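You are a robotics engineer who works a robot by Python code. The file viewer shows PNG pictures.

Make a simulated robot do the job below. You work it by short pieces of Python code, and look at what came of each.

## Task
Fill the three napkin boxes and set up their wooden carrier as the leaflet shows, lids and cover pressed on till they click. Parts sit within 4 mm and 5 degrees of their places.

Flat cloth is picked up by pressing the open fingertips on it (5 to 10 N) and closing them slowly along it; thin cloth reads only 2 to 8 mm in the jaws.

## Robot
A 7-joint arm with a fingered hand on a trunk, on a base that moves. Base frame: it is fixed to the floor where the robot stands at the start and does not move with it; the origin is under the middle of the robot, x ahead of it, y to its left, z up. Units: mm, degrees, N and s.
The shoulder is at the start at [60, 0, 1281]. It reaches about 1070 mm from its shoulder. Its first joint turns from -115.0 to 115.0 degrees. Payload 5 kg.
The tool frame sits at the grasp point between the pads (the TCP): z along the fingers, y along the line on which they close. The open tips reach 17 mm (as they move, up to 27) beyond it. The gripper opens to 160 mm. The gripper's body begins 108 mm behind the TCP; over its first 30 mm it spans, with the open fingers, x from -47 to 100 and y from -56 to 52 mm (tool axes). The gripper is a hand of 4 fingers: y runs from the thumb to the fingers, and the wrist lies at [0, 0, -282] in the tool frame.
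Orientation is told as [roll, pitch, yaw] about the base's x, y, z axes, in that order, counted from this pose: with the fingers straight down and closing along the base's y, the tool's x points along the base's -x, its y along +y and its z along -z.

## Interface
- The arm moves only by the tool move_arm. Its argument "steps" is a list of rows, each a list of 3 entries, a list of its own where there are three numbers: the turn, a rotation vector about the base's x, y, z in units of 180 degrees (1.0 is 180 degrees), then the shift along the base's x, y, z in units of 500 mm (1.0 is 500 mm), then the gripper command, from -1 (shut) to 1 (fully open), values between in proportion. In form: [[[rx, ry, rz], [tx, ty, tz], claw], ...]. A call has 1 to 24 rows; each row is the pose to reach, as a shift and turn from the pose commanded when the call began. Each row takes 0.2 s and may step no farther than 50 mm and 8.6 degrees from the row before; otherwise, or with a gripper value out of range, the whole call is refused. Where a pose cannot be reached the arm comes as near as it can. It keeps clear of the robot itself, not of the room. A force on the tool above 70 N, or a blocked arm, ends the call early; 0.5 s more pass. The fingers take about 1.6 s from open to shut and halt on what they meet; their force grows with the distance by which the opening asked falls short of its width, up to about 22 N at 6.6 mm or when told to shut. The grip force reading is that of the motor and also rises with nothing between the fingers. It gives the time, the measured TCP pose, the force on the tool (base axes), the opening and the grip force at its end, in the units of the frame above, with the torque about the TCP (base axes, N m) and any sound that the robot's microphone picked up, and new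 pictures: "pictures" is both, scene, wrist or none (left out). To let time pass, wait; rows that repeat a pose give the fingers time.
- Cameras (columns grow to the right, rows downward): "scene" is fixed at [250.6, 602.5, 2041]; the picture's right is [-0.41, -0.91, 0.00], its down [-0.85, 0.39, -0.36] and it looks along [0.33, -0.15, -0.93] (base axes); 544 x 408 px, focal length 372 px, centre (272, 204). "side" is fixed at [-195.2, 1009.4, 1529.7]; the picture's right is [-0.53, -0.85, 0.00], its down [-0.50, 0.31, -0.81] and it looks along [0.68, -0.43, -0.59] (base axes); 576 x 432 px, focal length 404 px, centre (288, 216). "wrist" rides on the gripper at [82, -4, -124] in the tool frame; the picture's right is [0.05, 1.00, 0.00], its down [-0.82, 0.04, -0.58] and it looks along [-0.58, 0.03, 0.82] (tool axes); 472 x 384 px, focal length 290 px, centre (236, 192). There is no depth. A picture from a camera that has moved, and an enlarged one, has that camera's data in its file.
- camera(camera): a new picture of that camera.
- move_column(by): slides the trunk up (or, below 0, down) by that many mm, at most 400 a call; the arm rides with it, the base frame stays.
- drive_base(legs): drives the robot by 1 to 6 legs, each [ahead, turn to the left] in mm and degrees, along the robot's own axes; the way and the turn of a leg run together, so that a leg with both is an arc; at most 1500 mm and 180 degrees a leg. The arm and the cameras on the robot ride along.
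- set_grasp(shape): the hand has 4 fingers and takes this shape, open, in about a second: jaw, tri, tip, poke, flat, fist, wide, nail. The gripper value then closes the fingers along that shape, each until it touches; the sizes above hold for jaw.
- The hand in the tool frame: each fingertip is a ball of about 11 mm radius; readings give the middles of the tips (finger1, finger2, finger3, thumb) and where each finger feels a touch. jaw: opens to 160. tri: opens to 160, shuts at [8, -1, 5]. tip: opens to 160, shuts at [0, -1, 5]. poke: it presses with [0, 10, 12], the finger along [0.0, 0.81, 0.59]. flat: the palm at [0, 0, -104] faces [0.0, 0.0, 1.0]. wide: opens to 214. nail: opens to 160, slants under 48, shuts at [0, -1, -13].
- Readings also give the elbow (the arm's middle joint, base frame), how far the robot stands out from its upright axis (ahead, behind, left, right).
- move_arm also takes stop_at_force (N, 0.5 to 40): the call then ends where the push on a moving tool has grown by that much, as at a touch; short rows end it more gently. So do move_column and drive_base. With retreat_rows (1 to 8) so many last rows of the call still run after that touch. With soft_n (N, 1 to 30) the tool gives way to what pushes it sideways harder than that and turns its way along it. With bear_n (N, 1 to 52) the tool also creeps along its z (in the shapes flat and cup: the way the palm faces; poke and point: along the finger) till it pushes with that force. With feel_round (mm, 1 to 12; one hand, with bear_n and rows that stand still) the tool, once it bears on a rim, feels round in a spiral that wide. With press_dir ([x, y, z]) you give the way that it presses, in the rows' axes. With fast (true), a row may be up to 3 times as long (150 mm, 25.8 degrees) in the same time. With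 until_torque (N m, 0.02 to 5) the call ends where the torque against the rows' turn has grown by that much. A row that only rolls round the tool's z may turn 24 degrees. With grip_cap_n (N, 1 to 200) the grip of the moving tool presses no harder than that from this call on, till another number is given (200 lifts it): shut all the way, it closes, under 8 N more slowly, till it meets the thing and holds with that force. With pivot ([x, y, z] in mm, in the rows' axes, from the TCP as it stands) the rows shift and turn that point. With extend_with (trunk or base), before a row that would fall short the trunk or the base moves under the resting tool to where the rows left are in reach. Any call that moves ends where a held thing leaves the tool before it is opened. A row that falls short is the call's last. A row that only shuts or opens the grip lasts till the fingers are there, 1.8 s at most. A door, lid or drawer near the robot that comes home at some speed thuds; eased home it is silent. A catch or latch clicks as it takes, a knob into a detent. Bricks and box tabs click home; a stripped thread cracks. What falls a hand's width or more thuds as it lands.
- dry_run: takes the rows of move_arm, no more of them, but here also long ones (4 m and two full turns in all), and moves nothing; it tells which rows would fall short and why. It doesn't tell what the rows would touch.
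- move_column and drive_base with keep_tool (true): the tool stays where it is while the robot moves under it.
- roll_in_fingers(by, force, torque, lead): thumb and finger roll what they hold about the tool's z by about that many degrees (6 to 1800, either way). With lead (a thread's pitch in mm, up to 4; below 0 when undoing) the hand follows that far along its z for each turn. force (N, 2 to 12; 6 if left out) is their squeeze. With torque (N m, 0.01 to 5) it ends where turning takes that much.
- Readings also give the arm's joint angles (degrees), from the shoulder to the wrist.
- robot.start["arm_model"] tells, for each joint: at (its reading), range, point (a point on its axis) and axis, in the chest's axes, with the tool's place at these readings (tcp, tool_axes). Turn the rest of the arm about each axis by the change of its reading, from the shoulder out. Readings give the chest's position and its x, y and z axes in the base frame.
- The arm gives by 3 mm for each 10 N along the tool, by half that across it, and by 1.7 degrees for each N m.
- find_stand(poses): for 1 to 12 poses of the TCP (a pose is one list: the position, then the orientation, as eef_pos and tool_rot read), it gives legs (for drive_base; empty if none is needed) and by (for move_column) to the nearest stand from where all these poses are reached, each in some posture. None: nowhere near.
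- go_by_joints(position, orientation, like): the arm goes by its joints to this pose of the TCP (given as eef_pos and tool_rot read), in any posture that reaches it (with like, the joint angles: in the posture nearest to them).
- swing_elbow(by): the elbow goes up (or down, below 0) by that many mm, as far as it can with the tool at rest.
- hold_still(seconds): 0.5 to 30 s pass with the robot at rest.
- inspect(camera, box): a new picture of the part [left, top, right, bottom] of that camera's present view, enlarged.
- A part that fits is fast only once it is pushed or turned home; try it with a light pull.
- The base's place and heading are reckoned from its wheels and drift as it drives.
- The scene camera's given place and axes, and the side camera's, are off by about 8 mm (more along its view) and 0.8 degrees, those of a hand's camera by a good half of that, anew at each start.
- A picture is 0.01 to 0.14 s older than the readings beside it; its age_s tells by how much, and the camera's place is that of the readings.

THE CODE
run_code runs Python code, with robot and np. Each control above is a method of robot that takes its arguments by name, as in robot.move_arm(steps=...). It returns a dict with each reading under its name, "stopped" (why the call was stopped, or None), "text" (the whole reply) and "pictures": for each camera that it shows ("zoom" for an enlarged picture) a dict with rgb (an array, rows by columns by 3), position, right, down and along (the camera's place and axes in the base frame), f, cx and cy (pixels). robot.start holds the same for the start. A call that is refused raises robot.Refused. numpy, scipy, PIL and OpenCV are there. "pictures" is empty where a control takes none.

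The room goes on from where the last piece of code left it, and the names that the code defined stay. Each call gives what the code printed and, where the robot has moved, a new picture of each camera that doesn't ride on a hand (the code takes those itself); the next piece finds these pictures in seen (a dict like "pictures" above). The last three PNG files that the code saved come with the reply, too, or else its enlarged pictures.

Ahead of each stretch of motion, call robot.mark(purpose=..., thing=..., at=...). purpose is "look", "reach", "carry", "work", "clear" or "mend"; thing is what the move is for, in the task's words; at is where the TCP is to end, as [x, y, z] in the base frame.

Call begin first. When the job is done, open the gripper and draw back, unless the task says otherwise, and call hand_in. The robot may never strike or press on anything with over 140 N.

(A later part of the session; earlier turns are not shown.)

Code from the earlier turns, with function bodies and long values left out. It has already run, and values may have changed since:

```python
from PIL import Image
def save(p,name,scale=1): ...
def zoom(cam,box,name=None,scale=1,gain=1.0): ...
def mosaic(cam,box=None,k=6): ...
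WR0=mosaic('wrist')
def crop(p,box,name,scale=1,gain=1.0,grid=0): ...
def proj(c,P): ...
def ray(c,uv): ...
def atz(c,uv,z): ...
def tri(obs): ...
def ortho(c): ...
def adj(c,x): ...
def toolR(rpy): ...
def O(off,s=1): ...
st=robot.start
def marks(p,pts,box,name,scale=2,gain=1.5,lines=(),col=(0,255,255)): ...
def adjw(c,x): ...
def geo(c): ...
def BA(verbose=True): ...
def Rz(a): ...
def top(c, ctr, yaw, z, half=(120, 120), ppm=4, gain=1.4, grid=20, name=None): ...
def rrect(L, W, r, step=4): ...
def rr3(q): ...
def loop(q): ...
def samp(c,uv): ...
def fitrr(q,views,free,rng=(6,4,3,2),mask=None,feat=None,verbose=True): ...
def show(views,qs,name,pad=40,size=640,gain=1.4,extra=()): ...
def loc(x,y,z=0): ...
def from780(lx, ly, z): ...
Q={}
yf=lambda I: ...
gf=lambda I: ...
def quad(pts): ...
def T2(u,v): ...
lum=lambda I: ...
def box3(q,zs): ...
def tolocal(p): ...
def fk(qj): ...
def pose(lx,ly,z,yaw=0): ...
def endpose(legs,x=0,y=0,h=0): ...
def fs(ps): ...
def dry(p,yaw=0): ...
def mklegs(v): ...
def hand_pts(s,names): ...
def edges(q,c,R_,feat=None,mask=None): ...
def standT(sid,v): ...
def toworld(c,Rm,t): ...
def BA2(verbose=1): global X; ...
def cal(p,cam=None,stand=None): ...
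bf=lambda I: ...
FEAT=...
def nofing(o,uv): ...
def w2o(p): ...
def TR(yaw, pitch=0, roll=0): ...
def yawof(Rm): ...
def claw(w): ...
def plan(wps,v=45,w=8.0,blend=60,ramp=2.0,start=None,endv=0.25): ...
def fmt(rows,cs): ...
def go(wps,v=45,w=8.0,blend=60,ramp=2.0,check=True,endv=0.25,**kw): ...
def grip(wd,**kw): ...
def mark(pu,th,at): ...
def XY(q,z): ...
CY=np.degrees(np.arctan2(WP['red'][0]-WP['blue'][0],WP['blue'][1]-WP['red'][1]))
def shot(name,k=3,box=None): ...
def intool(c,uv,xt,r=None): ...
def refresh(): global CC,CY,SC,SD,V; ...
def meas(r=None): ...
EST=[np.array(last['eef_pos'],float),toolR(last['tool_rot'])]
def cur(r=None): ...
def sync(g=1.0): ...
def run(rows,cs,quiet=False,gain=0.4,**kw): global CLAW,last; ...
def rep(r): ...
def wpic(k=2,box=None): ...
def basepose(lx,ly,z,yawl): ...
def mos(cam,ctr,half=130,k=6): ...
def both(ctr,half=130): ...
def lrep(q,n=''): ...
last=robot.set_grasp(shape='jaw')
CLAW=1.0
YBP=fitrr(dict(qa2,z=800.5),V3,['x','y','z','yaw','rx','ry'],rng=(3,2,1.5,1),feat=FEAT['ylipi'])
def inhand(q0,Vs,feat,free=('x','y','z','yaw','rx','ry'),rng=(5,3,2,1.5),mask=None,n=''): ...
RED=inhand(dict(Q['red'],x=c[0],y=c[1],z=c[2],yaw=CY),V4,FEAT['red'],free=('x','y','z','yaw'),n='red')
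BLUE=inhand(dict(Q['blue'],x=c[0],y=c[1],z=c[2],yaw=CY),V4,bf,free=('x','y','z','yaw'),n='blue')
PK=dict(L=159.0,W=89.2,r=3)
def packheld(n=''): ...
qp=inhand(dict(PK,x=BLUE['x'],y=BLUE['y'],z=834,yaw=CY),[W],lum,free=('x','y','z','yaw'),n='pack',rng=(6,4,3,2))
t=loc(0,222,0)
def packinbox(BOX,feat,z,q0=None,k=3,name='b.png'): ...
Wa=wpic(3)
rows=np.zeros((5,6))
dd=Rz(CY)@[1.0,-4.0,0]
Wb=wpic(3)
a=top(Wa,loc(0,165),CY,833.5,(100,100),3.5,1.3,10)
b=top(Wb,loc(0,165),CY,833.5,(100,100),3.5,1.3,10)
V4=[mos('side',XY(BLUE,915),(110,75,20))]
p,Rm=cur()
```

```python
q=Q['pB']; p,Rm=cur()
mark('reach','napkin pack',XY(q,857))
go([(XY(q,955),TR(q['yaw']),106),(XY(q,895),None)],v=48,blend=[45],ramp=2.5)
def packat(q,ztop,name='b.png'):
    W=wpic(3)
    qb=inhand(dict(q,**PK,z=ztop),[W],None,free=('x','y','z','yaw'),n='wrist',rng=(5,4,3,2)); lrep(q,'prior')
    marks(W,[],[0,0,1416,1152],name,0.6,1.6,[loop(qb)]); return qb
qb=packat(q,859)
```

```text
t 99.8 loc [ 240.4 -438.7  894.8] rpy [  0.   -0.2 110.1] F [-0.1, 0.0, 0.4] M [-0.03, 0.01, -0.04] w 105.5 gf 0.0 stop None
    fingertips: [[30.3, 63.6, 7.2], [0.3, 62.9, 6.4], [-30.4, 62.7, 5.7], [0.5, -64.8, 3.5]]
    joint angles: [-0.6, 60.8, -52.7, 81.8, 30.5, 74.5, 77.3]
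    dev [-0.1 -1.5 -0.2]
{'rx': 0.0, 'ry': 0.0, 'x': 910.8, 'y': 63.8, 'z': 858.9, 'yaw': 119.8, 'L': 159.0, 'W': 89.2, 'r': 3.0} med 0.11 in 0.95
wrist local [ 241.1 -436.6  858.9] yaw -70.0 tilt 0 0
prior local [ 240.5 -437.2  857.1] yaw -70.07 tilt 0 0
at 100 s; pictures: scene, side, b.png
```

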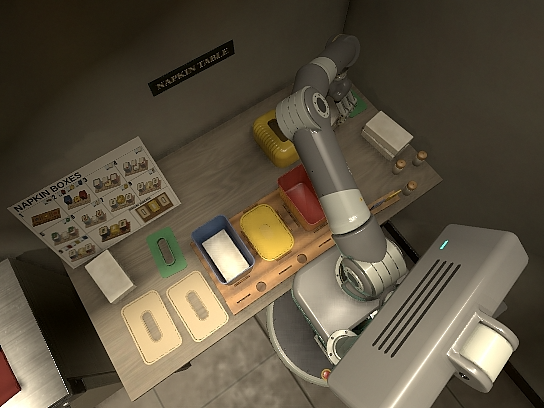

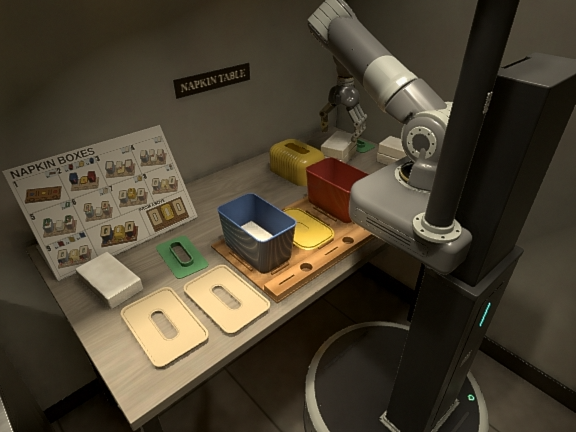

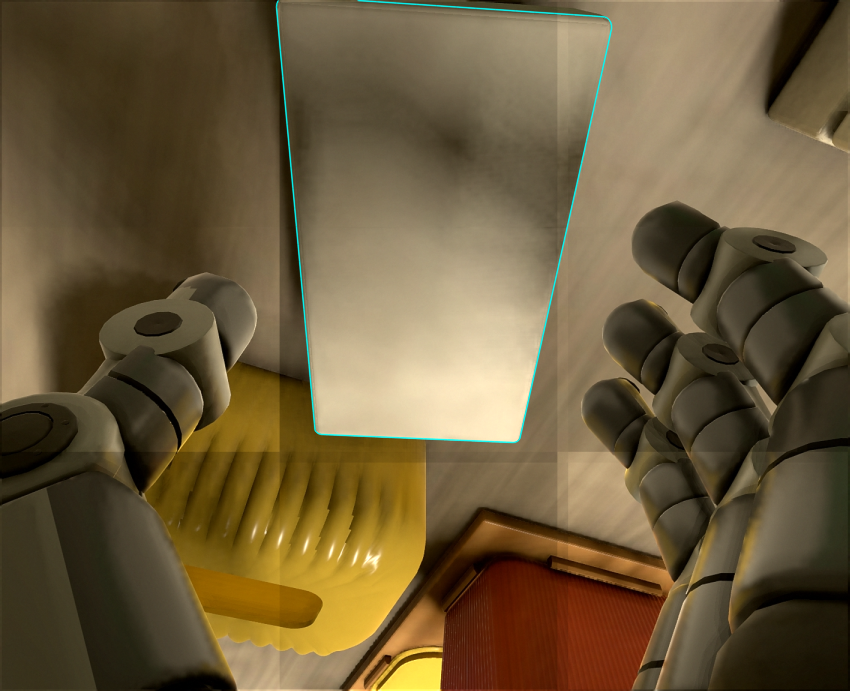

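```python
Rg=TR(qb['yaw'])
go([(XY(qb,854)+Rg[:,1]*2,Rg)],v=22)
run(np.zeros((2,6)),[-1]*2,grip_cap_n=10)
mark('carry','napkin pack',loc(0,0,830))
p,Rm=cur(); RY=TR(CY+180-0.2); t=XY(YBP,0)+RY[:,1]*2.5
go([(np.r_[p[:2],985],None),(t+[0,0,985],RY),(t+[0,0,848],None)],v=48,blend=[70,35],ramp=2.2)
def packheld(n='',dz=2,fixed=True):
    W=wpic(3); p,Rm=meas(); c=p-Rm[:,1]*3
    q=inhand(dict(PK,x=c[0],y=c[1],z=p[2]+dz,yaw=CY),[W],None,n=n+' wrist pack',rng=(4,3,2))
    qf=None
    if fixed:
        V4=both(XY(q,q['z']),(90,60,15))
        qf=inhand(dict(q,x=q['x']+1,z=q['z']-1.3),V4,lum,free=('x','y','z','yaw'),n='fixed pack',rng=(3,2,1.5))
        show(V4,[qf],'a.png',size=500,gain=1.1)
    return W,q,qf
W,qp,qf=packheld(dz=5)
qy=inhand(YBP,[W],FEAT['ylipi'],free=('x','y'),n='base wrist',rng=(2,1.5))
marks(W,[],[0,0,1416,1152],'b.png',0.6,1.2,[loop(qp),loop(qy)]);
```

```text
t 101.0 loc [ 238.  -437.1  853.7] rpy [-1.000e-01 -1.000e-01  1.101e+02] F [0.5, 0.5, 0.8] M [0.01, -0.03, 0.0] w 105.5 gf 0.1 stop None
    fingertips: [[30.3, 63.6, 7.2], [0.3, 62.9, 6.4], [-30.4, 62.7, 5.7], [0.5, -64.8, 3.5]]
    joint angles: [0.2, 64.0, -50.7, 82.1, 34.2, 70.4, 77.5]
    dev [-1.2  0.2 -0.3]
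t 102.7 loc [ 238.2 -437.2  853.8] rpy [-1.000e-01 -1.000e-01  1.101e+02] F [0.3, 1.1, -1.0] M [0.0, 0.02, -0.01] w 86.1 gf 10.3 stop None
    mean force: [0.04, -0.21, -0.02]
    fingertips: [[29.9, 50.2, 7.9], [-0.1, 51.7, 7.8], [-29.0, 50.7, 7.4], [-0.5, -58.8, 3.7]]
    touch: [[29.7, 42.7, 7.4], [-0.2, 43.2, 7.8], [-30.1, 41.9, 7.2], [-0.1, -46.6, 3.5]]
    joint angles: [0.2, 64.0, -50.7, 82.1, 34.2, 70.4, 77.5]
    dev [-0.5  0.1 -0.1]
t 106.8 loc [-0.000e+00 -7.000e-01  8.481e+02] rpy [ -0.3   0.  179.7] F [0.6, 0.1, -1.2] M [0.0, 0.01, 0.02] w 85.3 gf 9.8 stop None
    fingertips: [[29.5, 51.2, 5.7], [0.4, 50.6, 5.9], [-29.9, 51.0, 6.4], [-0.5, -58.8, 3.7]]
    touch: [[30.3, 42.0, 5.9], [0.5, 41.3, 6.2], [-30.4, 41.7, 6.3], [0.3, -48.2, 3.7]]
    joint angles: [-50.0, 28.0, -32.9, 142.5, 43.8, 23.0, 56.7]
    dev [0.5 1.1 0.1]
{'rx': -0.0, 'ry': -0.2, 'L': 159.0, 'W': 89.2, 'r': 3.0, 'x': 600.6, 'y': 455.2, 'z': 853.0, 'yaw': 9.2} med 0.14 in 0.92
 wrist pack local [  1.8   1.8 853. ] yaw -0.57 tilt -0.0 -0.2
{'rx': -0.0, 'ry': -0.2, 'L': 159.0, 'W': 89.2, 'r': 3.0, 'x': 601.7, 'y': 455.4, 'z': 851.8, 'yaw': 8.8} med 0.3 in 0.82
fixed pack local [  2.9   1.7 851.8] yaw -0.99 tilt -0.0 -0.2
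{'rx': -0.0, 'ry': 0.0, 'x': 596.7, 'y': 452.9, 'z': 800.2, 'yaw': 9.5, 'L': 183.5, 'W': 118.7, 'r': 34.3} med 0.56 in 0.58
base wrist local [-2.500e+00  1.000e-01  8.002e+02] yaw -0.3 tilt -0.0 0.0
at 107 s; pictures: scene, side, a.png, b.png
```

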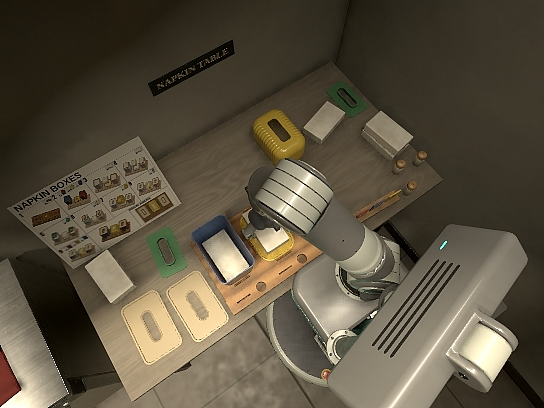

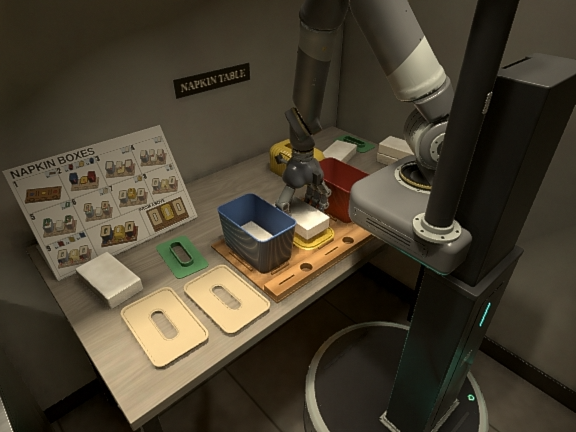

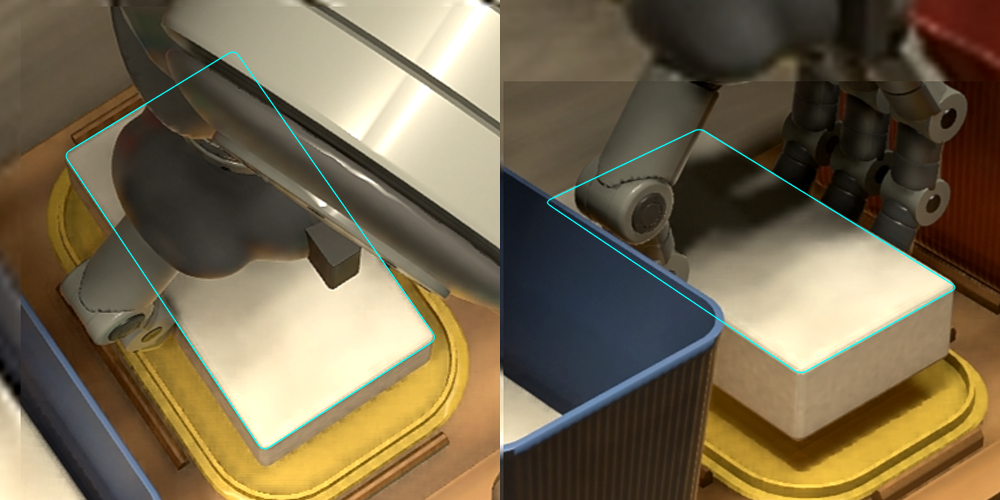

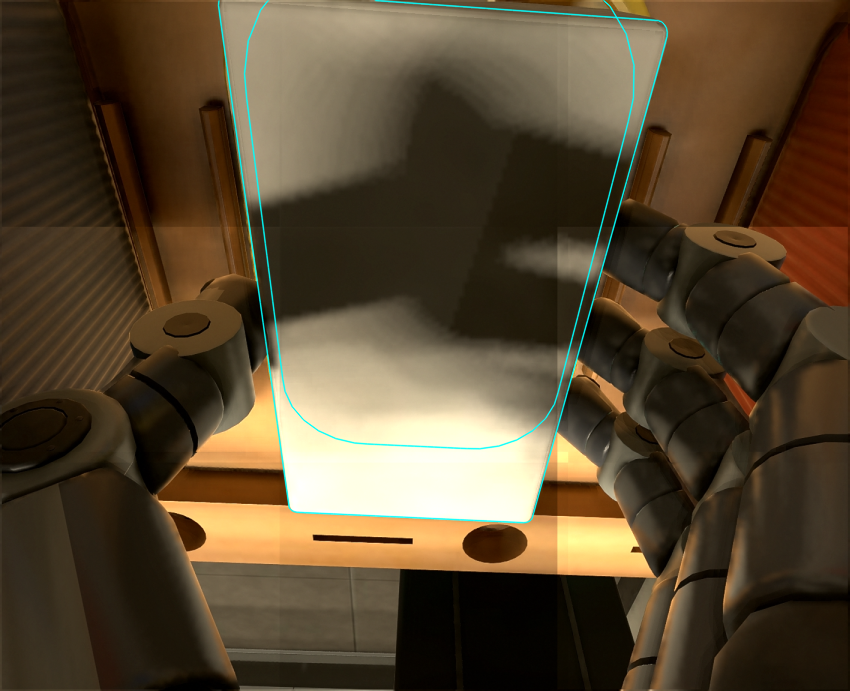

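```python
p,Rm=cur(); d=Rz(CY)@[-2.4,-1.2,0]
go([(p+d+[0,0,-9],Rz(0.5)@Rm),(np.r_[(p+d)[:2],824],None)],v=4.5,stop_at_force=3,blend=3,ramp=1)
assert last['stopped'] and meas()[0][2]<833
mark('clear','napkin pack',loc(0,0,960))
grip(104,quiet=True)
q=Q['pC']; p,Rm=cur()
mark('reach','napkin pack',XY(q,857))
go([(np.r_[p[:2],968],None),(XY(q,960),TR(q['yaw']+180),106),(XY(q,895),None)],v=48,blend=[28,45],ramp=2)
qb=packat(q,859)
V4=both(loc(0,0,835),(90,60,15))
qf=inhand(dict(PK,x=YBP['x'],y=YBP['y'],z=833,yaw=CY),V4,lum,free=('x','y','z','yaw'),n='yellow pack 1',rng=(4,3,2,1.5))
show(V4,[qf],'a.png',size=500,gain=1.1);
```

```text
t 108.7 loc [ -2.6  -3.  828.1] rpy [-3.000e-01  1.000e-01 -1.797e+02] F [0.1, -0.5, -1.0] M [-0.01, 0.01, -0.01] w 85.0 gf 9.8 stop stopped in row 7: the force on the tool changed by as much as was asked; the commanded pose now lies on the row's line, as far along as the tool got
    fingertips: [[29.5, 51.2, 5.7], [0.4, 50.6, 5.9], [-29.9, 51.0, 6.4], [-0.5, -58.8, 3.7]]
    touch: [[29.7, 42.2, 5.9], [-0.1, 42.0, 4.7], [-29.4, 42.0, 5.8], [-0.2, -48.3, 3.9]]
    joint angles: [-45.9, 30.8, -28.3, 142.4, 51.6, 19.9, 50.3]
    dev [ 0.1 -0.4 -0. ]
t 114.2 loc [  47.  -583.5  896.2] rpy [-1.000e-01  2.000e-01 -1.717e+02] F [-0.1, -0.2, 0.4] M [-0.03, -0.01, 0.01] w 104.1 gf 0.1 stop None
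    fingertips: [[29.7, 62.8, 6.0], [-0.2, 63.3, 7.2], [-29.5, 64.1, 5.9], [-0.2, -64.2, 4.2]]
    joint angles: [24.0, 50.5, -42.0, 92.5, 23.5, 62.3, -16.4]
    dev [-2.4  0.   1.2]
{'rx': 0.0, 'ry': 0.0, 'x': 747.6, 'y': -113.7, 'z': 857.9, 'yaw': 18.6, 'L': 159.0, 'W': 89.2, 'r': 3.0} med 0.1 in 0.96
wrist local [  50.1 -583.8  857.9] yaw 8.86 tilt 0 0
prior local [  49.4 -583.5  857.3] yaw 8.85 tilt 0 0
{'rx': 0.0, 'ry': 0.0, 'L': 159.0, 'W': 89.2, 'r': 3.0, 'x': 599.2, 'y': 454.0, 'z': 833.0, 'yaw': 9.5} med 0.16 in 0.97
yellow pack 1 local [2.00e-01 8.00e-01 8.33e+02] yaw -0.24 tilt 0 0
at 114 s; pictures: scene, side, b.png, a.png
```

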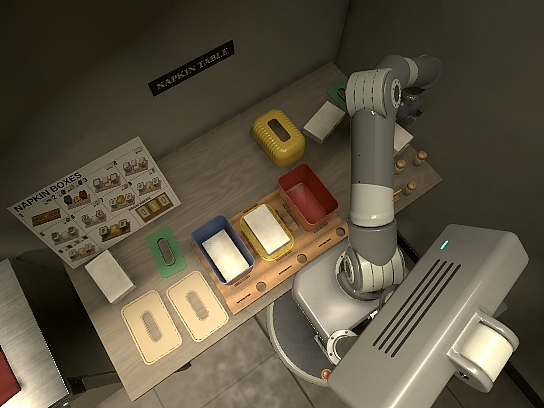

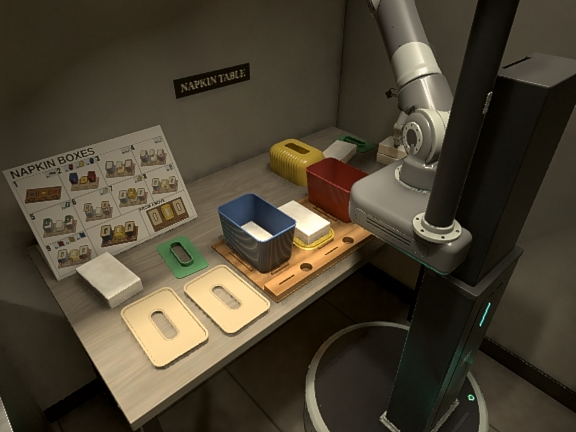

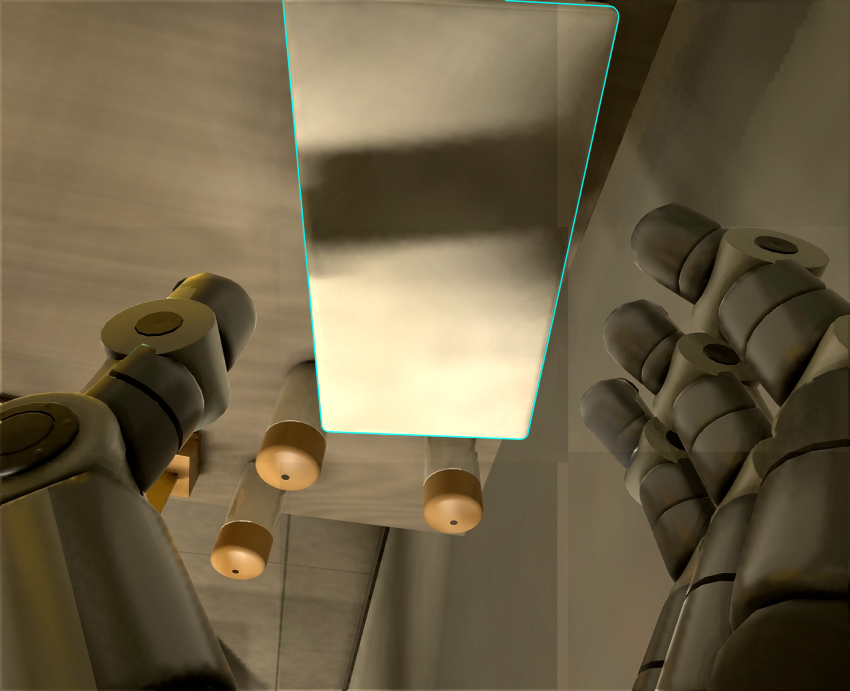

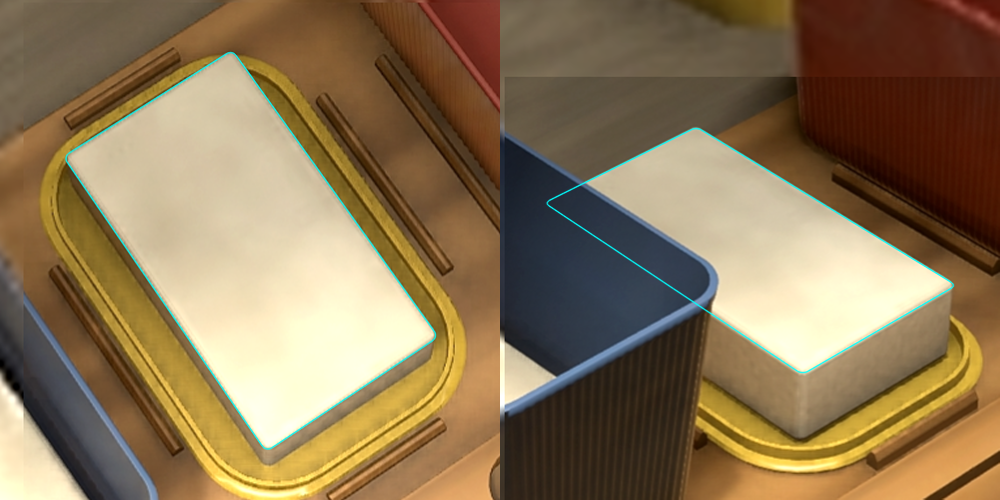

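```python
Rg=TR(qb['yaw']+180)
go([(XY(qb,856.5)+Rg[:,1]*2,Rg)],v=22,quiet=True)
run(np.zeros((2,6)),[-1]*2,grip_cap_n=10)
RR=TR(CY+180+0.2); t=loc(-0.8,-169.4)
mark('carry','napkin pack',t+[0,0,935])
p,Rm=cur()
go([(np.r_[p[:2],980],None),(t+[0,0,980],RR),(t+[0,0,946],None)],v=48,blend=[70,16],ramp=2.5)
W,qp,qf=packheld(dz=2)
qx=inhand(RED,[W],FEAT['red'],free=('x','y','z','yaw'),n='box wrist',rng=(4,3,2))
marks(W,[],[0,0,1416,1152],'b.png',0.6,1.2,[loop(qp),loop(qx)]);
```

```text
t 116.9 loc [  50.2 -584.2  855.8] rpy [ 2.000e-01 -1.000e-01 -1.711e+02] F [0.1, 0.6, 0.4] M [-0.05, -0.01, -0.03] w 86.5 gf 9.7 stop None
    mean force: [0.0, -0.1, -0.17]
    fingertips: [[30.0, 50.2, 6.0], [0.2, 50.9, 7.4], [-30.3, 50.8, 6.5], [-0.5, -59.4, 4.1]]
    touch: [[30.2, 41.9, 6.1], [0.3, 41.8, 6.4], [-29.2, 41.7, 5.8], [0.0, -47.9, 3.6]]
    joint angles: [25.2, 54.1, -39.8, 91.9, 26.8, 58.2, -16.3]
    dev [-0.1  1.  -0.3]
t 120.2 loc [ 3.000e-01 -1.697e+02  9.460e+02] rpy [-1.000e-01  2.000e-01 -1.797e+02] F [-0.3, 0.1, -0.6] M [-0.05, -0.02, 0.01] w 85.9 gf 9.5 stop None
    fingertips: [[30.0, 50.2, 6.0], [0.2, 50.9, 7.4], [-30.1, 49.7, 6.1], [-0.1, -58.4, 3.0]]
    touch: [[29.9, 41.9, 6.3], [-0.2, 42.0, 6.7], [-29.2, 42.1, 5.3], [-0.4, -47.9, 3.0]]
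    joint angles: [-45.6, 11.4, -59.6, 143.4, 9.4, 37.1, 50.2]
    dev [ 1.1 -0.3  0. ]
{'rx': 0.2, 'ry': 0.0, 'L': 159.0, 'W': 89.2, 'r': 3.0, 'x': 627.2, 'y': 290.4, 'z': 947.8, 'yaw': 10.1} med 0.13 in 0.97
 wrist pack local [   0.  -165.2  947.8] yaw 0.34 tilt 0.2 0.0
{'rx': 0.2, 'ry': 0.0, 'L': 159.0, 'W': 89.2, 'r': 3.0, 'x': 628.0, 'y': 290.1, 'z': 945.9, 'yaw': 9.9} med 0.21 in 0.76
fixed pack local [ 8.000e-01 -1.656e+02  9.459e+02] yaw 0.13 tilt 0.2 0.0
{'rx': 0.0, 'ry': 0.0, 'x': 627.5, 'y': 289.7, 'z': 916.1, 'yaw': 9.7, 'L': 200.3, 'W': 125.8, 'r': 20.4} med 0.11 in 0.83
box wrist local [ 3.000e-01 -1.659e+02  9.161e+02] yaw -0.12 tilt 0 0
at 120 s; pictures: scene, side, a.png, b.png
```

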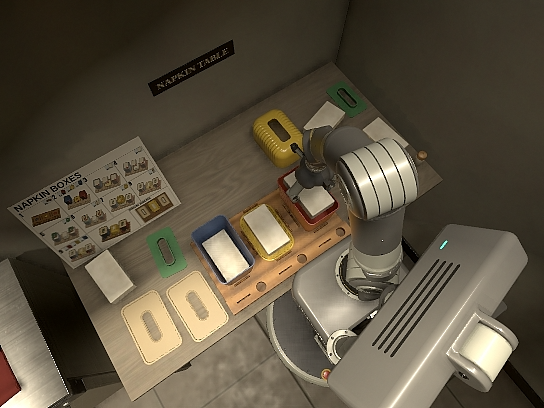

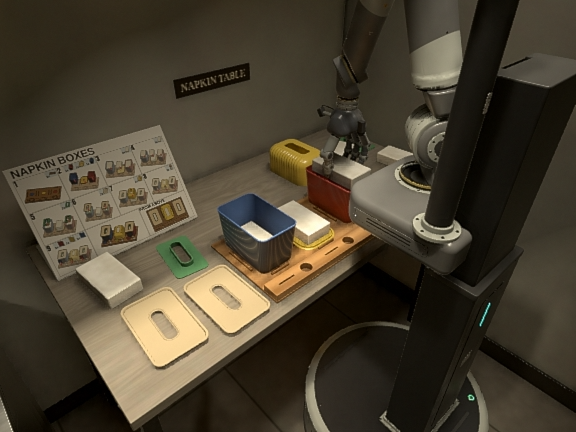

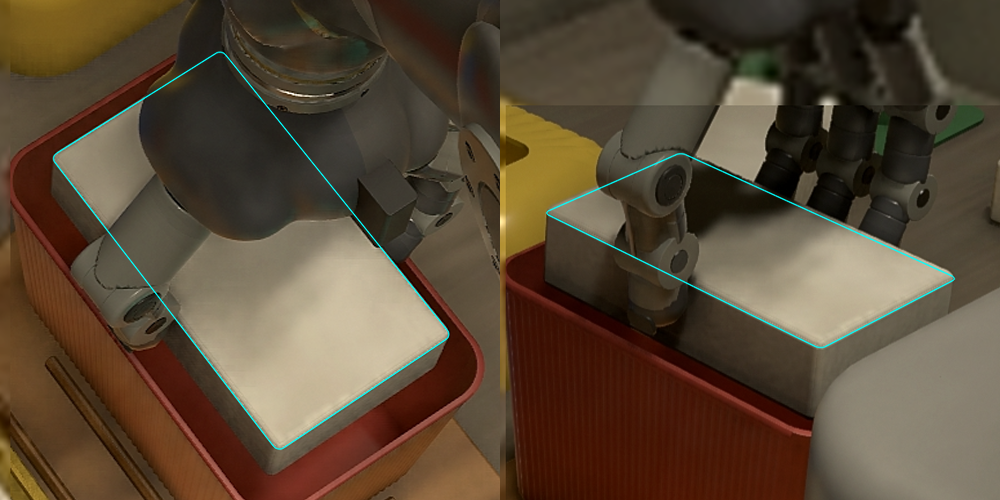

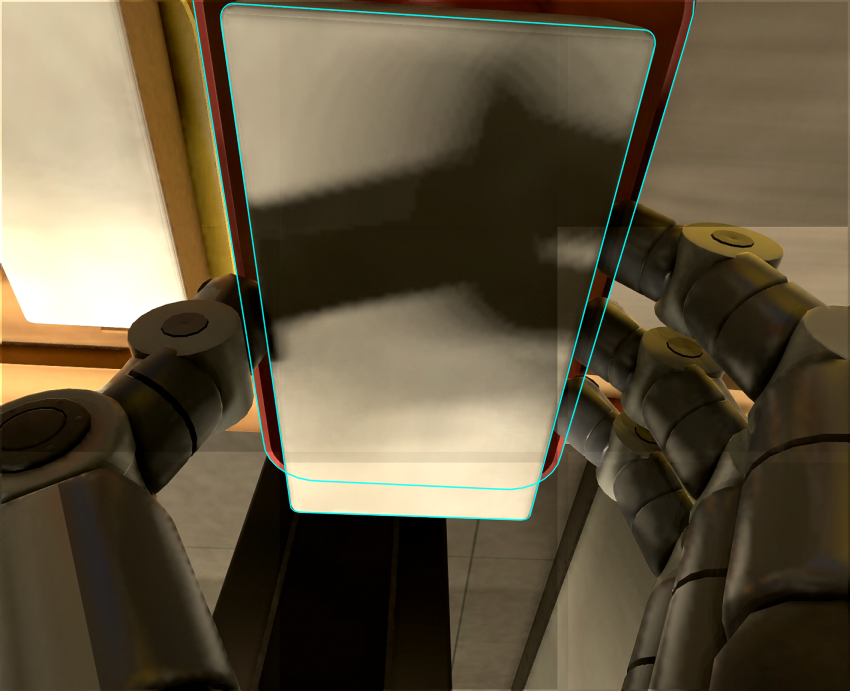

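```python
p,Rm=cur(); d=Rz(CY)@[0.6,-1.7,0]
go([(np.r_[(p+d)[:2],936],Rz(-0.3)@Rm)],v=6,stop_at_force=3,ramp=1)
grip(104)
qp2,qx2=packinbox(RED,FEAT['red'],833)
```

```text
t 121.2 loc [   1.6 -170.6  935.5] rpy [  0.    0.2 179.8] F [0.9, -0.2, -1.1] M [-0.04, 0.03, -0.03] w 85.9 gf 10.0 stop None
    fingertips: [[30.0, 50.2, 6.0], [0.2, 50.9, 7.4], [-30.1, 49.7, 6.1], [-0.1, -58.4, 3.0]]
    touch: [[30.0, 42.2, 5.7], [-0.8, 43.2, 6.8], [-30.2, 42.8, 6.4], [0.3, -48.0, 4.6]]
    joint angles: [-42.6, 13.5, -57.2, 143.6, 13.4, 35.8, 47.3]
    dev [ 1.3  0.6 -0.5]
t 122.5 loc [   1.7 -170.6  935.4] rpy [  0.    0.2 179.9] F [-0.2, 0.8, 0.1] M [-0.02, 0.0, 0.0] w 100.0 gf 0.1 stop None
    mean force: [0.22, 0.01, -0.21]
    fingertips: [[30.4, 61.6, 6.5], [-1.0, 62.6, 7.4], [-30.6, 62.2, 6.4], [0.2, -65.0, 4.4]]
    joint angles: [-42.6, 13.5, -57.1, 143.5, 13.4, 35.8, 47.2]
    heard: thud
    dev [ 0.9  0.3 -0.4]
{'rx': 0.0, 'ry': 0.0, 'L': 159.0, 'W': 89.2, 'r': 3.0, 'x': 627.1, 'y': 289.0, 'z': 833.6, 'yaw': 9.8} med 0.09 in 0.96
pack local [-3.000e-01 -1.666e+02  8.336e+02] yaw 0.05 tilt 0 0
{'rx': 0.0, 'ry': 0.0, 'x': 627.4, 'y': 289.1, 'z': 916.3, 'yaw': 9.6, 'L': 200.3, 'W': 125.8, 'r': 20.4} med 0.06 in 0.92
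box local [  -0.  -166.5  916.3] yaw -0.12 tilt 0 0
pack - box [-0.3 -0.   0. ]
at 123 s; pictures: scene, side, b.png
```

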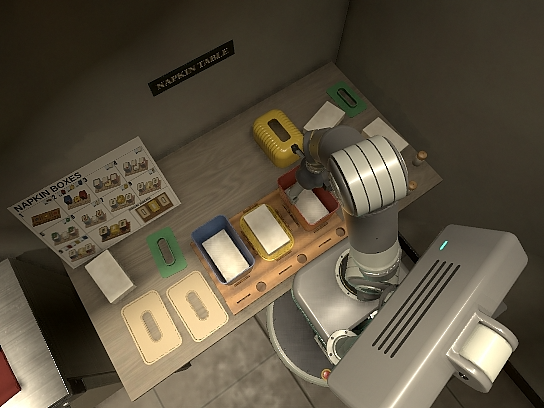

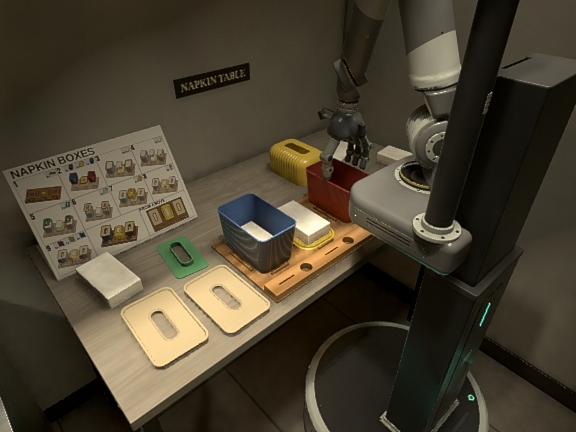

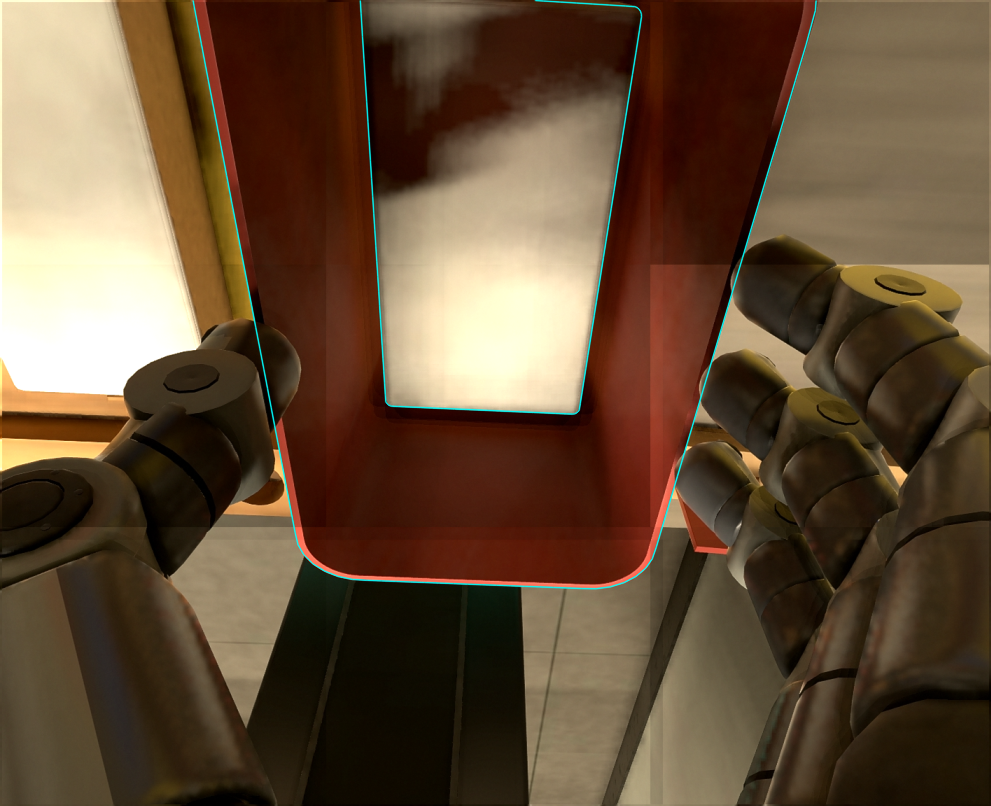

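```python
ims=[]
for k,dy in (('pA',-3),('pB',-4),('pC',-4)):
    c=XY(Q[k],818); V4=both(c,(100,100,15))
    views=V4 if k=='pA' else V4[:1]
    Q[k+'2']=inhand(dict(Q[k],**PK,z=818,yaw=Q[k]['yaw']+dy),views,lum,free=('x','y','yaw'),n=k+'2',rng=(10,7,5,3,2))
    ims.append(show(V4[:1],[Q[k+'2']],None,size=450,gain=1.2))
Image.fromarray(np.hstack(ims)).save('a.png')
```

```text
{'rx': 0.0, 'ry': 0.0, 'x': 670.9, 'y': 989.5, 'z': 818.0, 'yaw': 17.0, 'L': 159.0, 'W': 89.2, 'r': 3.0} med 0.14 in 0.9
pA2 local [161.7 516.3 818. ] yaw 7.23 tilt 0 0
{'rx': 0.0, 'ry': 0.0, 'x': 908.0, 'y': 66.8, 'z': 818.0, 'yaw': 116.7, 'L': 159.0, 'W': 89.2, 'r': 3.0} med 0.1 in 0.97
pB2 local [ 238.8 -433.2  818. ] yaw -73.04 tilt 0 0
{'rx': 0.0, 'ry': 0.0, 'x': 745.4, 'y': -109.2, 'z': 818.0, 'yaw': 15.7, 'L': 159.0, 'W': 89.2, 'r': 3.0} med 0.08 in 1.0
pC2 local [  48.7 -579.1  818. ] yaw 5.91 tilt 0 0
at 123 s; pictures: a.png
```

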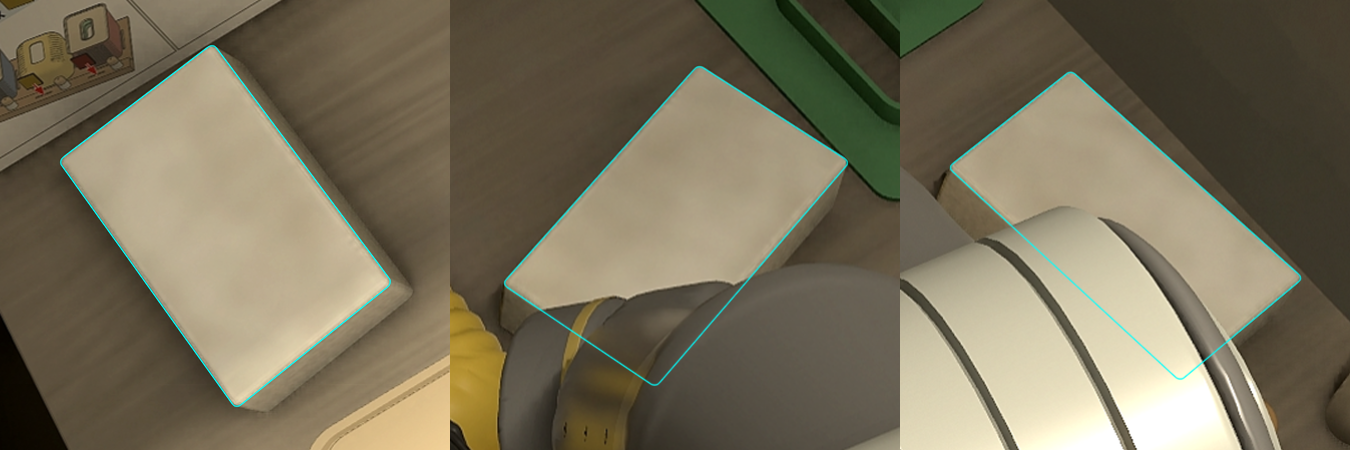

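```python
q=Q['pC2']; Rg=TR(q['yaw']+180); g=XY(q,0)+Rg[:,1]*2; p,Rm=cur()
mark('reach','napkin pack',g+[0,0,816.5])
go([(np.r_[p[:2],955],None,106),(g+[0,0,935],Rg),(g+[0,0,816.5],None)],v=48,blend=[12,70],ramp=2.8)
run(np.zeros((2,6)),[-1]*2,grip_cap_n=10)
t=loc(1.0,-170.3)
mark('carry','napkin pack',t+[0,0,936])
p,Rm=cur()
go([(np.r_[p[:2],980],None),(t+[0,0,980],TR(CY+180)),(t+[0,0,944],None)],v=48,blend=[80,16],ramp=2.5)
W,qp,qf=packheld(dz=2,fixed=False)
qx=inhand(RED,[W],FEAT['red'],free=('x','y','z','yaw'),n='box wrist',rng=(4,3,2))
marks(W,[],[0,0,1416,1152],'b.png',0.6,1.2,[loop(qp),loop(qx)]);
```

```text
t 125.8 loc [  49.3 -581.6  817.2] rpy [   0.     0.  -174.3] F [0.1, 1.0, 0.4] M [-0.02, -0.03, 0.0] w 104.5 gf 0.1 stop None
    fingertips: [[30.3, 63.1, 6.2], [-0.2, 62.5, 6.9], [-30.8, 62.8, 6.2], [0.2, -65.0, 4.4]]
    joint angles: [28.4, 56.2, -34.8, 91.9, 27.6, 53.1, -11.4]
    dev [ 0.3 -0.6  0.7]
t 127.5 loc [  49.2 -581.6  817.4] rpy [ 1.000e-01  0.000e+00 -1.743e+02] F [0.2, -1.0, 0.2] M [-0.03, -0.04, -0.01] w 85.6 gf 9.8 stop None
    mean force: [0.14, 0.02, -0.01]
    fingertips: [[29.4, 50.4, 5.8], [0.6, 51.6, 7.0], [-29.9, 51.2, 6.1], [-0.2, -57.5, 5.0]]
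    touch: [[30.7, 42.1, 6.6], [-0.7, 42.9, 7.1], [-29.8, 42.9, 5.8], [-0.4, -47.7, 3.7]]
    joint angles: [28.3, 56.2, -34.8, 92.0, 27.7, 52.9, -11.4]
    dev [ 0.1 -0.3  0.6]
t 131.0 loc [   1.6 -168.   945.6] rpy [-1.000e-01 -2.000e-01 -1.799e+02] F [-0.7, 0.6, -0.5] M [0.01, 0.01, 0.04] w 85.9 gf 9.6 stop None
    fingertips: [[29.4, 50.4, 5.8], [0.6, 51.6, 7.0], [-29.9, 51.2, 6.1], [-0.2, -57.5, 5.0]]
    touch: [[29.8, 41.8, 7.3], [-0.8, 41.5, 7.9], [-30.2, 42.0, 6.4], [-0.2, -48.2, 4.8]]
    joint angles: [-42.1, 10.7, -56.0, 143.0, 7.4, 37.5, 52.0]
    dev [0.6 2.3 1.6]
{'rx': 0.4, 'ry': 0.4, 'L': 159.0, 'W': 89.2, 'r': 3.0, 'x': 627.7, 'y': 289.4, 'z': 947.7, 'yaw': 9.9} med 0.13 in 0.94
 wrist pack local [ 4.000e-01 -1.662e+02  9.477e+02] yaw 0.13 tilt 0.4 0.4
{'rx': 0.0, 'ry': 0.0, 'x': 629.1, 'y': 289.8, 'z': 916.8, 'yaw': 9.6, 'L': 200.3, 'W': 125.8, 'r': 20.4} med 0.21 in 0.67
box wrist local [   1.8 -166.   916.8] yaw -0.17 tilt 0 0
at 131 s; pictures: scene, side, b.png
```

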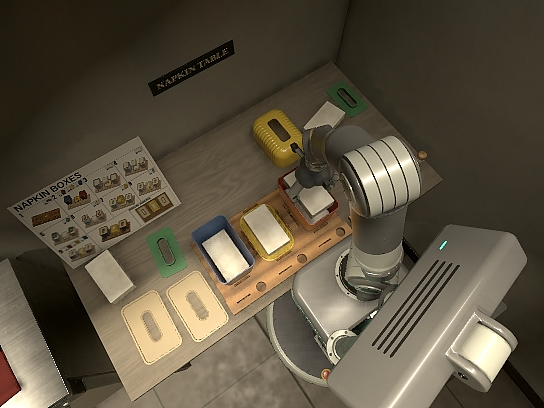

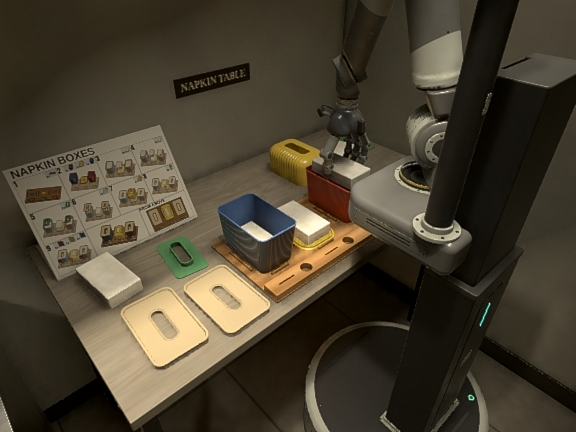

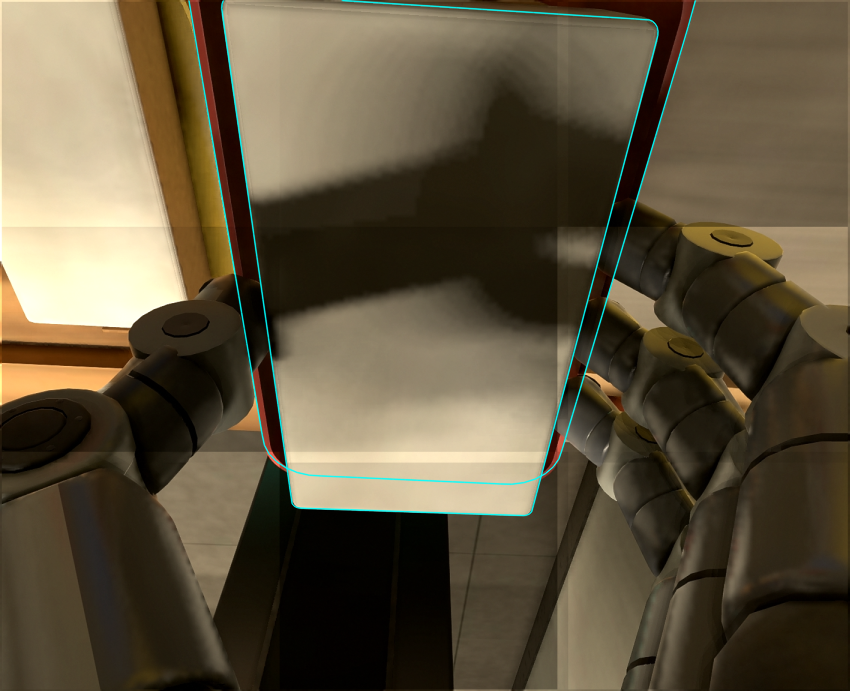

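```python
_Rt=toolR(st['tool_rot']); MOUNT_R=_Rt.T@ortho(WR0); MOUNT_p=_Rt.T@(WR0['position']-np.array(st['eef_pos']))
print(MOUNT_p)
def settle():
    c=robot.camera(camera='wrist')['pictures']['wrist']
    Rt=ortho(c)@MOUNT_R.T; return np.array(c['position'])-Rt@MOUNT_p, Rt
ps,Rs=settle(); print((Rz(-CY)@(ps-np.array(last['eef_pos']))).round(1),(Rz(-CY)@(ps-EST[0])).round(1))
p,Rm=cur(); d=Rz(CY)@[0.3,-0.5,0]
go([(np.r_[(p+d)[:2],936.3],None)],v=6,stop_at_force=3,ramp=1)
grip(104)
qp2,qx2=packinbox(RED,FEAT['red'],873)
ps,Rs=settle(); print((Rz(-CY)@(ps-np.array(last['eef_pos']))).round(1),(Rz(-CY)@(ps-EST[0])).round(1))
```

```text
[  82.41524832   -2.68487279 -123.26121978]
[-2.7  0.2  1.4] [-2.4  1.5  2.4]
t 132.1 loc [   1.4 -171.9  936.7] rpy [-1.0e-01 -1.0e-01  1.8e+02] F [1.5, -0.3, -0.3] M [0.01, 0.02, 0.03] w 85.9 gf 9.6 stop None
    fingertips: [[29.4, 50.4, 5.8], [0.6, 51.6, 7.0], [-29.9, 51.2, 6.1], [-0.2, -57.5, 5.0]]
    touch: [[30.3, 41.5, 7.7], [-0.2, 42.1, 6.9], [-29.7, 41.7, 6.4], [0.0, -48.0, 4.0]]
    joint angles: [-39.4, 12.7, -53.9, 143.2, 11.3, 36.0, 48.8]
    dev [-0.1 -2.   0.4]
t 133.2 loc [   1.4 -171.9  936.9] rpy [-1.0e-01 -1.0e-01  1.8e+02] F [0.7, -0.4, 0.2] M [-0.02, 0.01, 0.02] w 100.9 gf 0.1 stop None
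    mean force: [-0.03, 0.02, -0.46]
    fingertips: [[30.3, 62.5, 7.2], [-0.6, 62.2, 7.1], [-29.5, 61.7, 7.5], [0.3, -65.6, 3.9]]
    joint angles: [-39.5, 12.7, -53.9, 143.2, 11.2, 36.0, 48.9]
    dev [-0.1 -1.2  0.4]
{'rx': 0.0, 'ry': 0.0, 'L': 159.0, 'W': 89.2, 'r': 3.0, 'x': 627.2, 'y': 290.0, 'z': 873.0, 'yaw': 10.0} med 0.06 in 0.95
pack local [-1.000e-01 -1.656e+02  8.730e+02] yaw 0.28 tilt 0 0
{'rx': 0.0, 'ry': 0.0, 'x': 627.2, 'y': 290.7, 'z': 916.2, 'yaw': 9.7, 'L': 200.3, 'W': 125.8, 'r': 20.4} med 0.07 in 0.91
box local [ 1.000e-01 -1.649e+02  9.162e+02] yaw -0.02 tilt 0 0
pack - box [-0.2 -0.7  0. ]
[-1.5  3.   0.5] [-1.6  1.8  1. ]
at 133 s; pictures: scene, side, b.png
```

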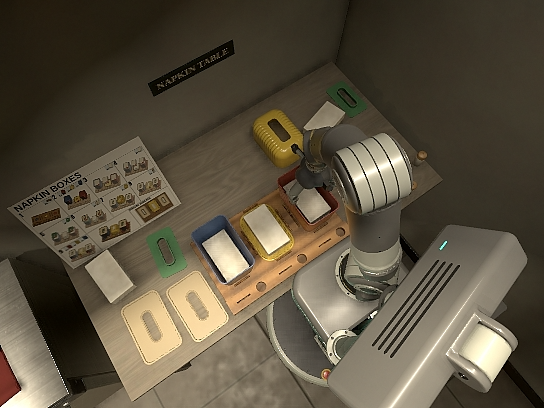

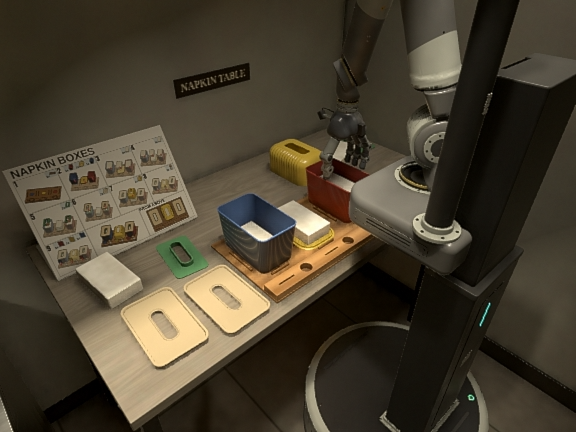

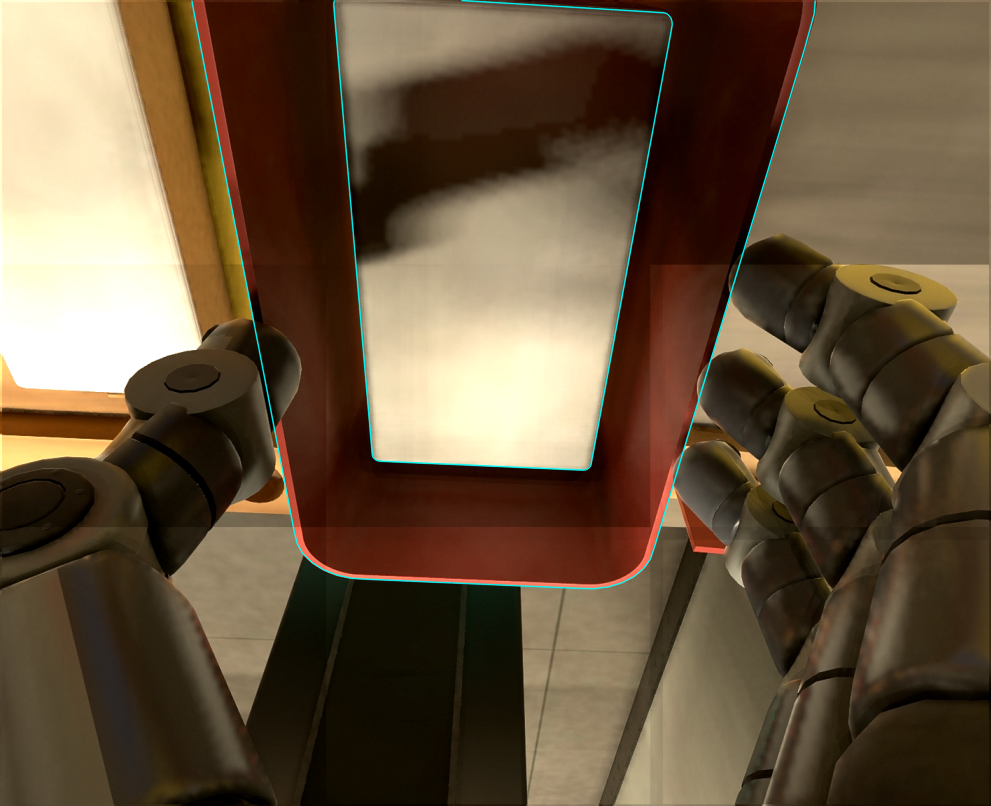

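```python
run.__defaults__=(False,0.2)
q=Q['pB2']; Rg=TR(q['yaw']); g=XY(q,0)+Rg[:,1]*2; p,Rm=cur()
mark('reach','napkin pack',g+[0,0,814])
go([(np.r_[p[:2],957],None,106),(g+[0,0,945],Rg),(g+[0,0,814],None)],v=48,blend=[12,50],ramp=2.8)
run(np.zeros((2,6)),[-1]*2,grip_cap_n=10)
RY=TR(CY+180+0.1); t=loc(-2,-2.8)
mark('carry','napkin pack',t+[0,0,868])
p,Rm=cur()
go([(np.r_[p[:2],985],None),(t+[0,0,985],RY),(t+[0,0,884],None)],v=48,blend=[70,35],ramp=2.2)
W,qp,qf=packheld(dz=5)
```

```text
t 136.7 loc [ 236.6 -434.4  813.7] rpy [1.000e-01 0.000e+00 1.069e+02] F [-1.0, 0.2, 0.7] M [0.0, -0.02, 0.01] w 105.7 gf 0.0 stop None
    fingertips: [[30.0, 63.0, 7.3], [-0.3, 62.6, 6.6], [-29.7, 64.0, 7.5], [0.3, -65.6, 3.9]]
    joint angles: [0.4, 67.4, -49.7, 82.0, 38.1, 67.5, 80.4]
    dev [-0.3 -0.6 -0.3]
t 138.4 loc [ 237.  -434.   813.7] rpy [-0.000e+00  1.000e-01  1.069e+02] F [-0.4, 0.7, -0.6] M [-0.04, 0.0, 0.0] w 86.4 gf 9.9 stop None
    mean force: [0.12, -0.05, 0.06]
    fingertips: [[29.5, 52.6, 6.8], [0.5, 51.4, 7.4], [-29.7, 52.0, 6.9], [0.3, -56.9, 3.8]]
    touch: [[29.2, 43.4, 6.6], [0.0, 42.6, 7.2], [-30.1, 43.1, 6.5], [0.7, -47.3, 4.0]]
    joint angles: [0.4, 67.4, -49.7, 82.1, 38.2, 67.4, 80.3]
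    dev [ 0.1 -0.1 -0.2]
t 142.5 loc [ -4.2  -1.9 883.7] rpy [   0.     0.  -179.7] F [-0.1, -0.9, -0.7] M [0.03, 0.01, -0.02] w 85.8 gf 10.0 stop None
    fingertips: [[30.6, 52.3, 6.4], [0.1, 51.8, 6.0], [-29.8, 50.8, 6.1], [0.3, -56.9, 3.8]]
    touch: [[29.4, 42.9, 5.5], [0.3, 42.5, 5.5], [-29.8, 43.7, 6.3], [0.2, -46.7, 3.6]]
    joint angles: [-59.3, 23.0, -42.8, 143.1, 32.2, 28.6, 64.3]
    dev [-2.2  0.9 -0.3]
{'rx': -0.4, 'ry': 0.7, 'L': 159.0, 'W': 89.2, 'r': 3.0, 'x': 594.7, 'y': 454.4, 'z': 889.0, 'yaw': 9.9} med 0.14 in 0.93
 wrist pack local [ -4.2   2.  889. ] yaw 0.1 tilt -0.4 0.7
{'rx': -0.4, 'ry': 0.7, 'L': 159.0, 'W': 89.2, 'r': 3.0, 'x': 597.4, 'y': 452.8, 'z': 886.3, 'yaw': 9.5} med 0.24 in 0.76
fixed pack local [-1.700e+00 -1.000e-01  8.863e+02] yaw -0.24 tilt -0.4 0.7
at 142 s; pictures: scene, side, a.png
```

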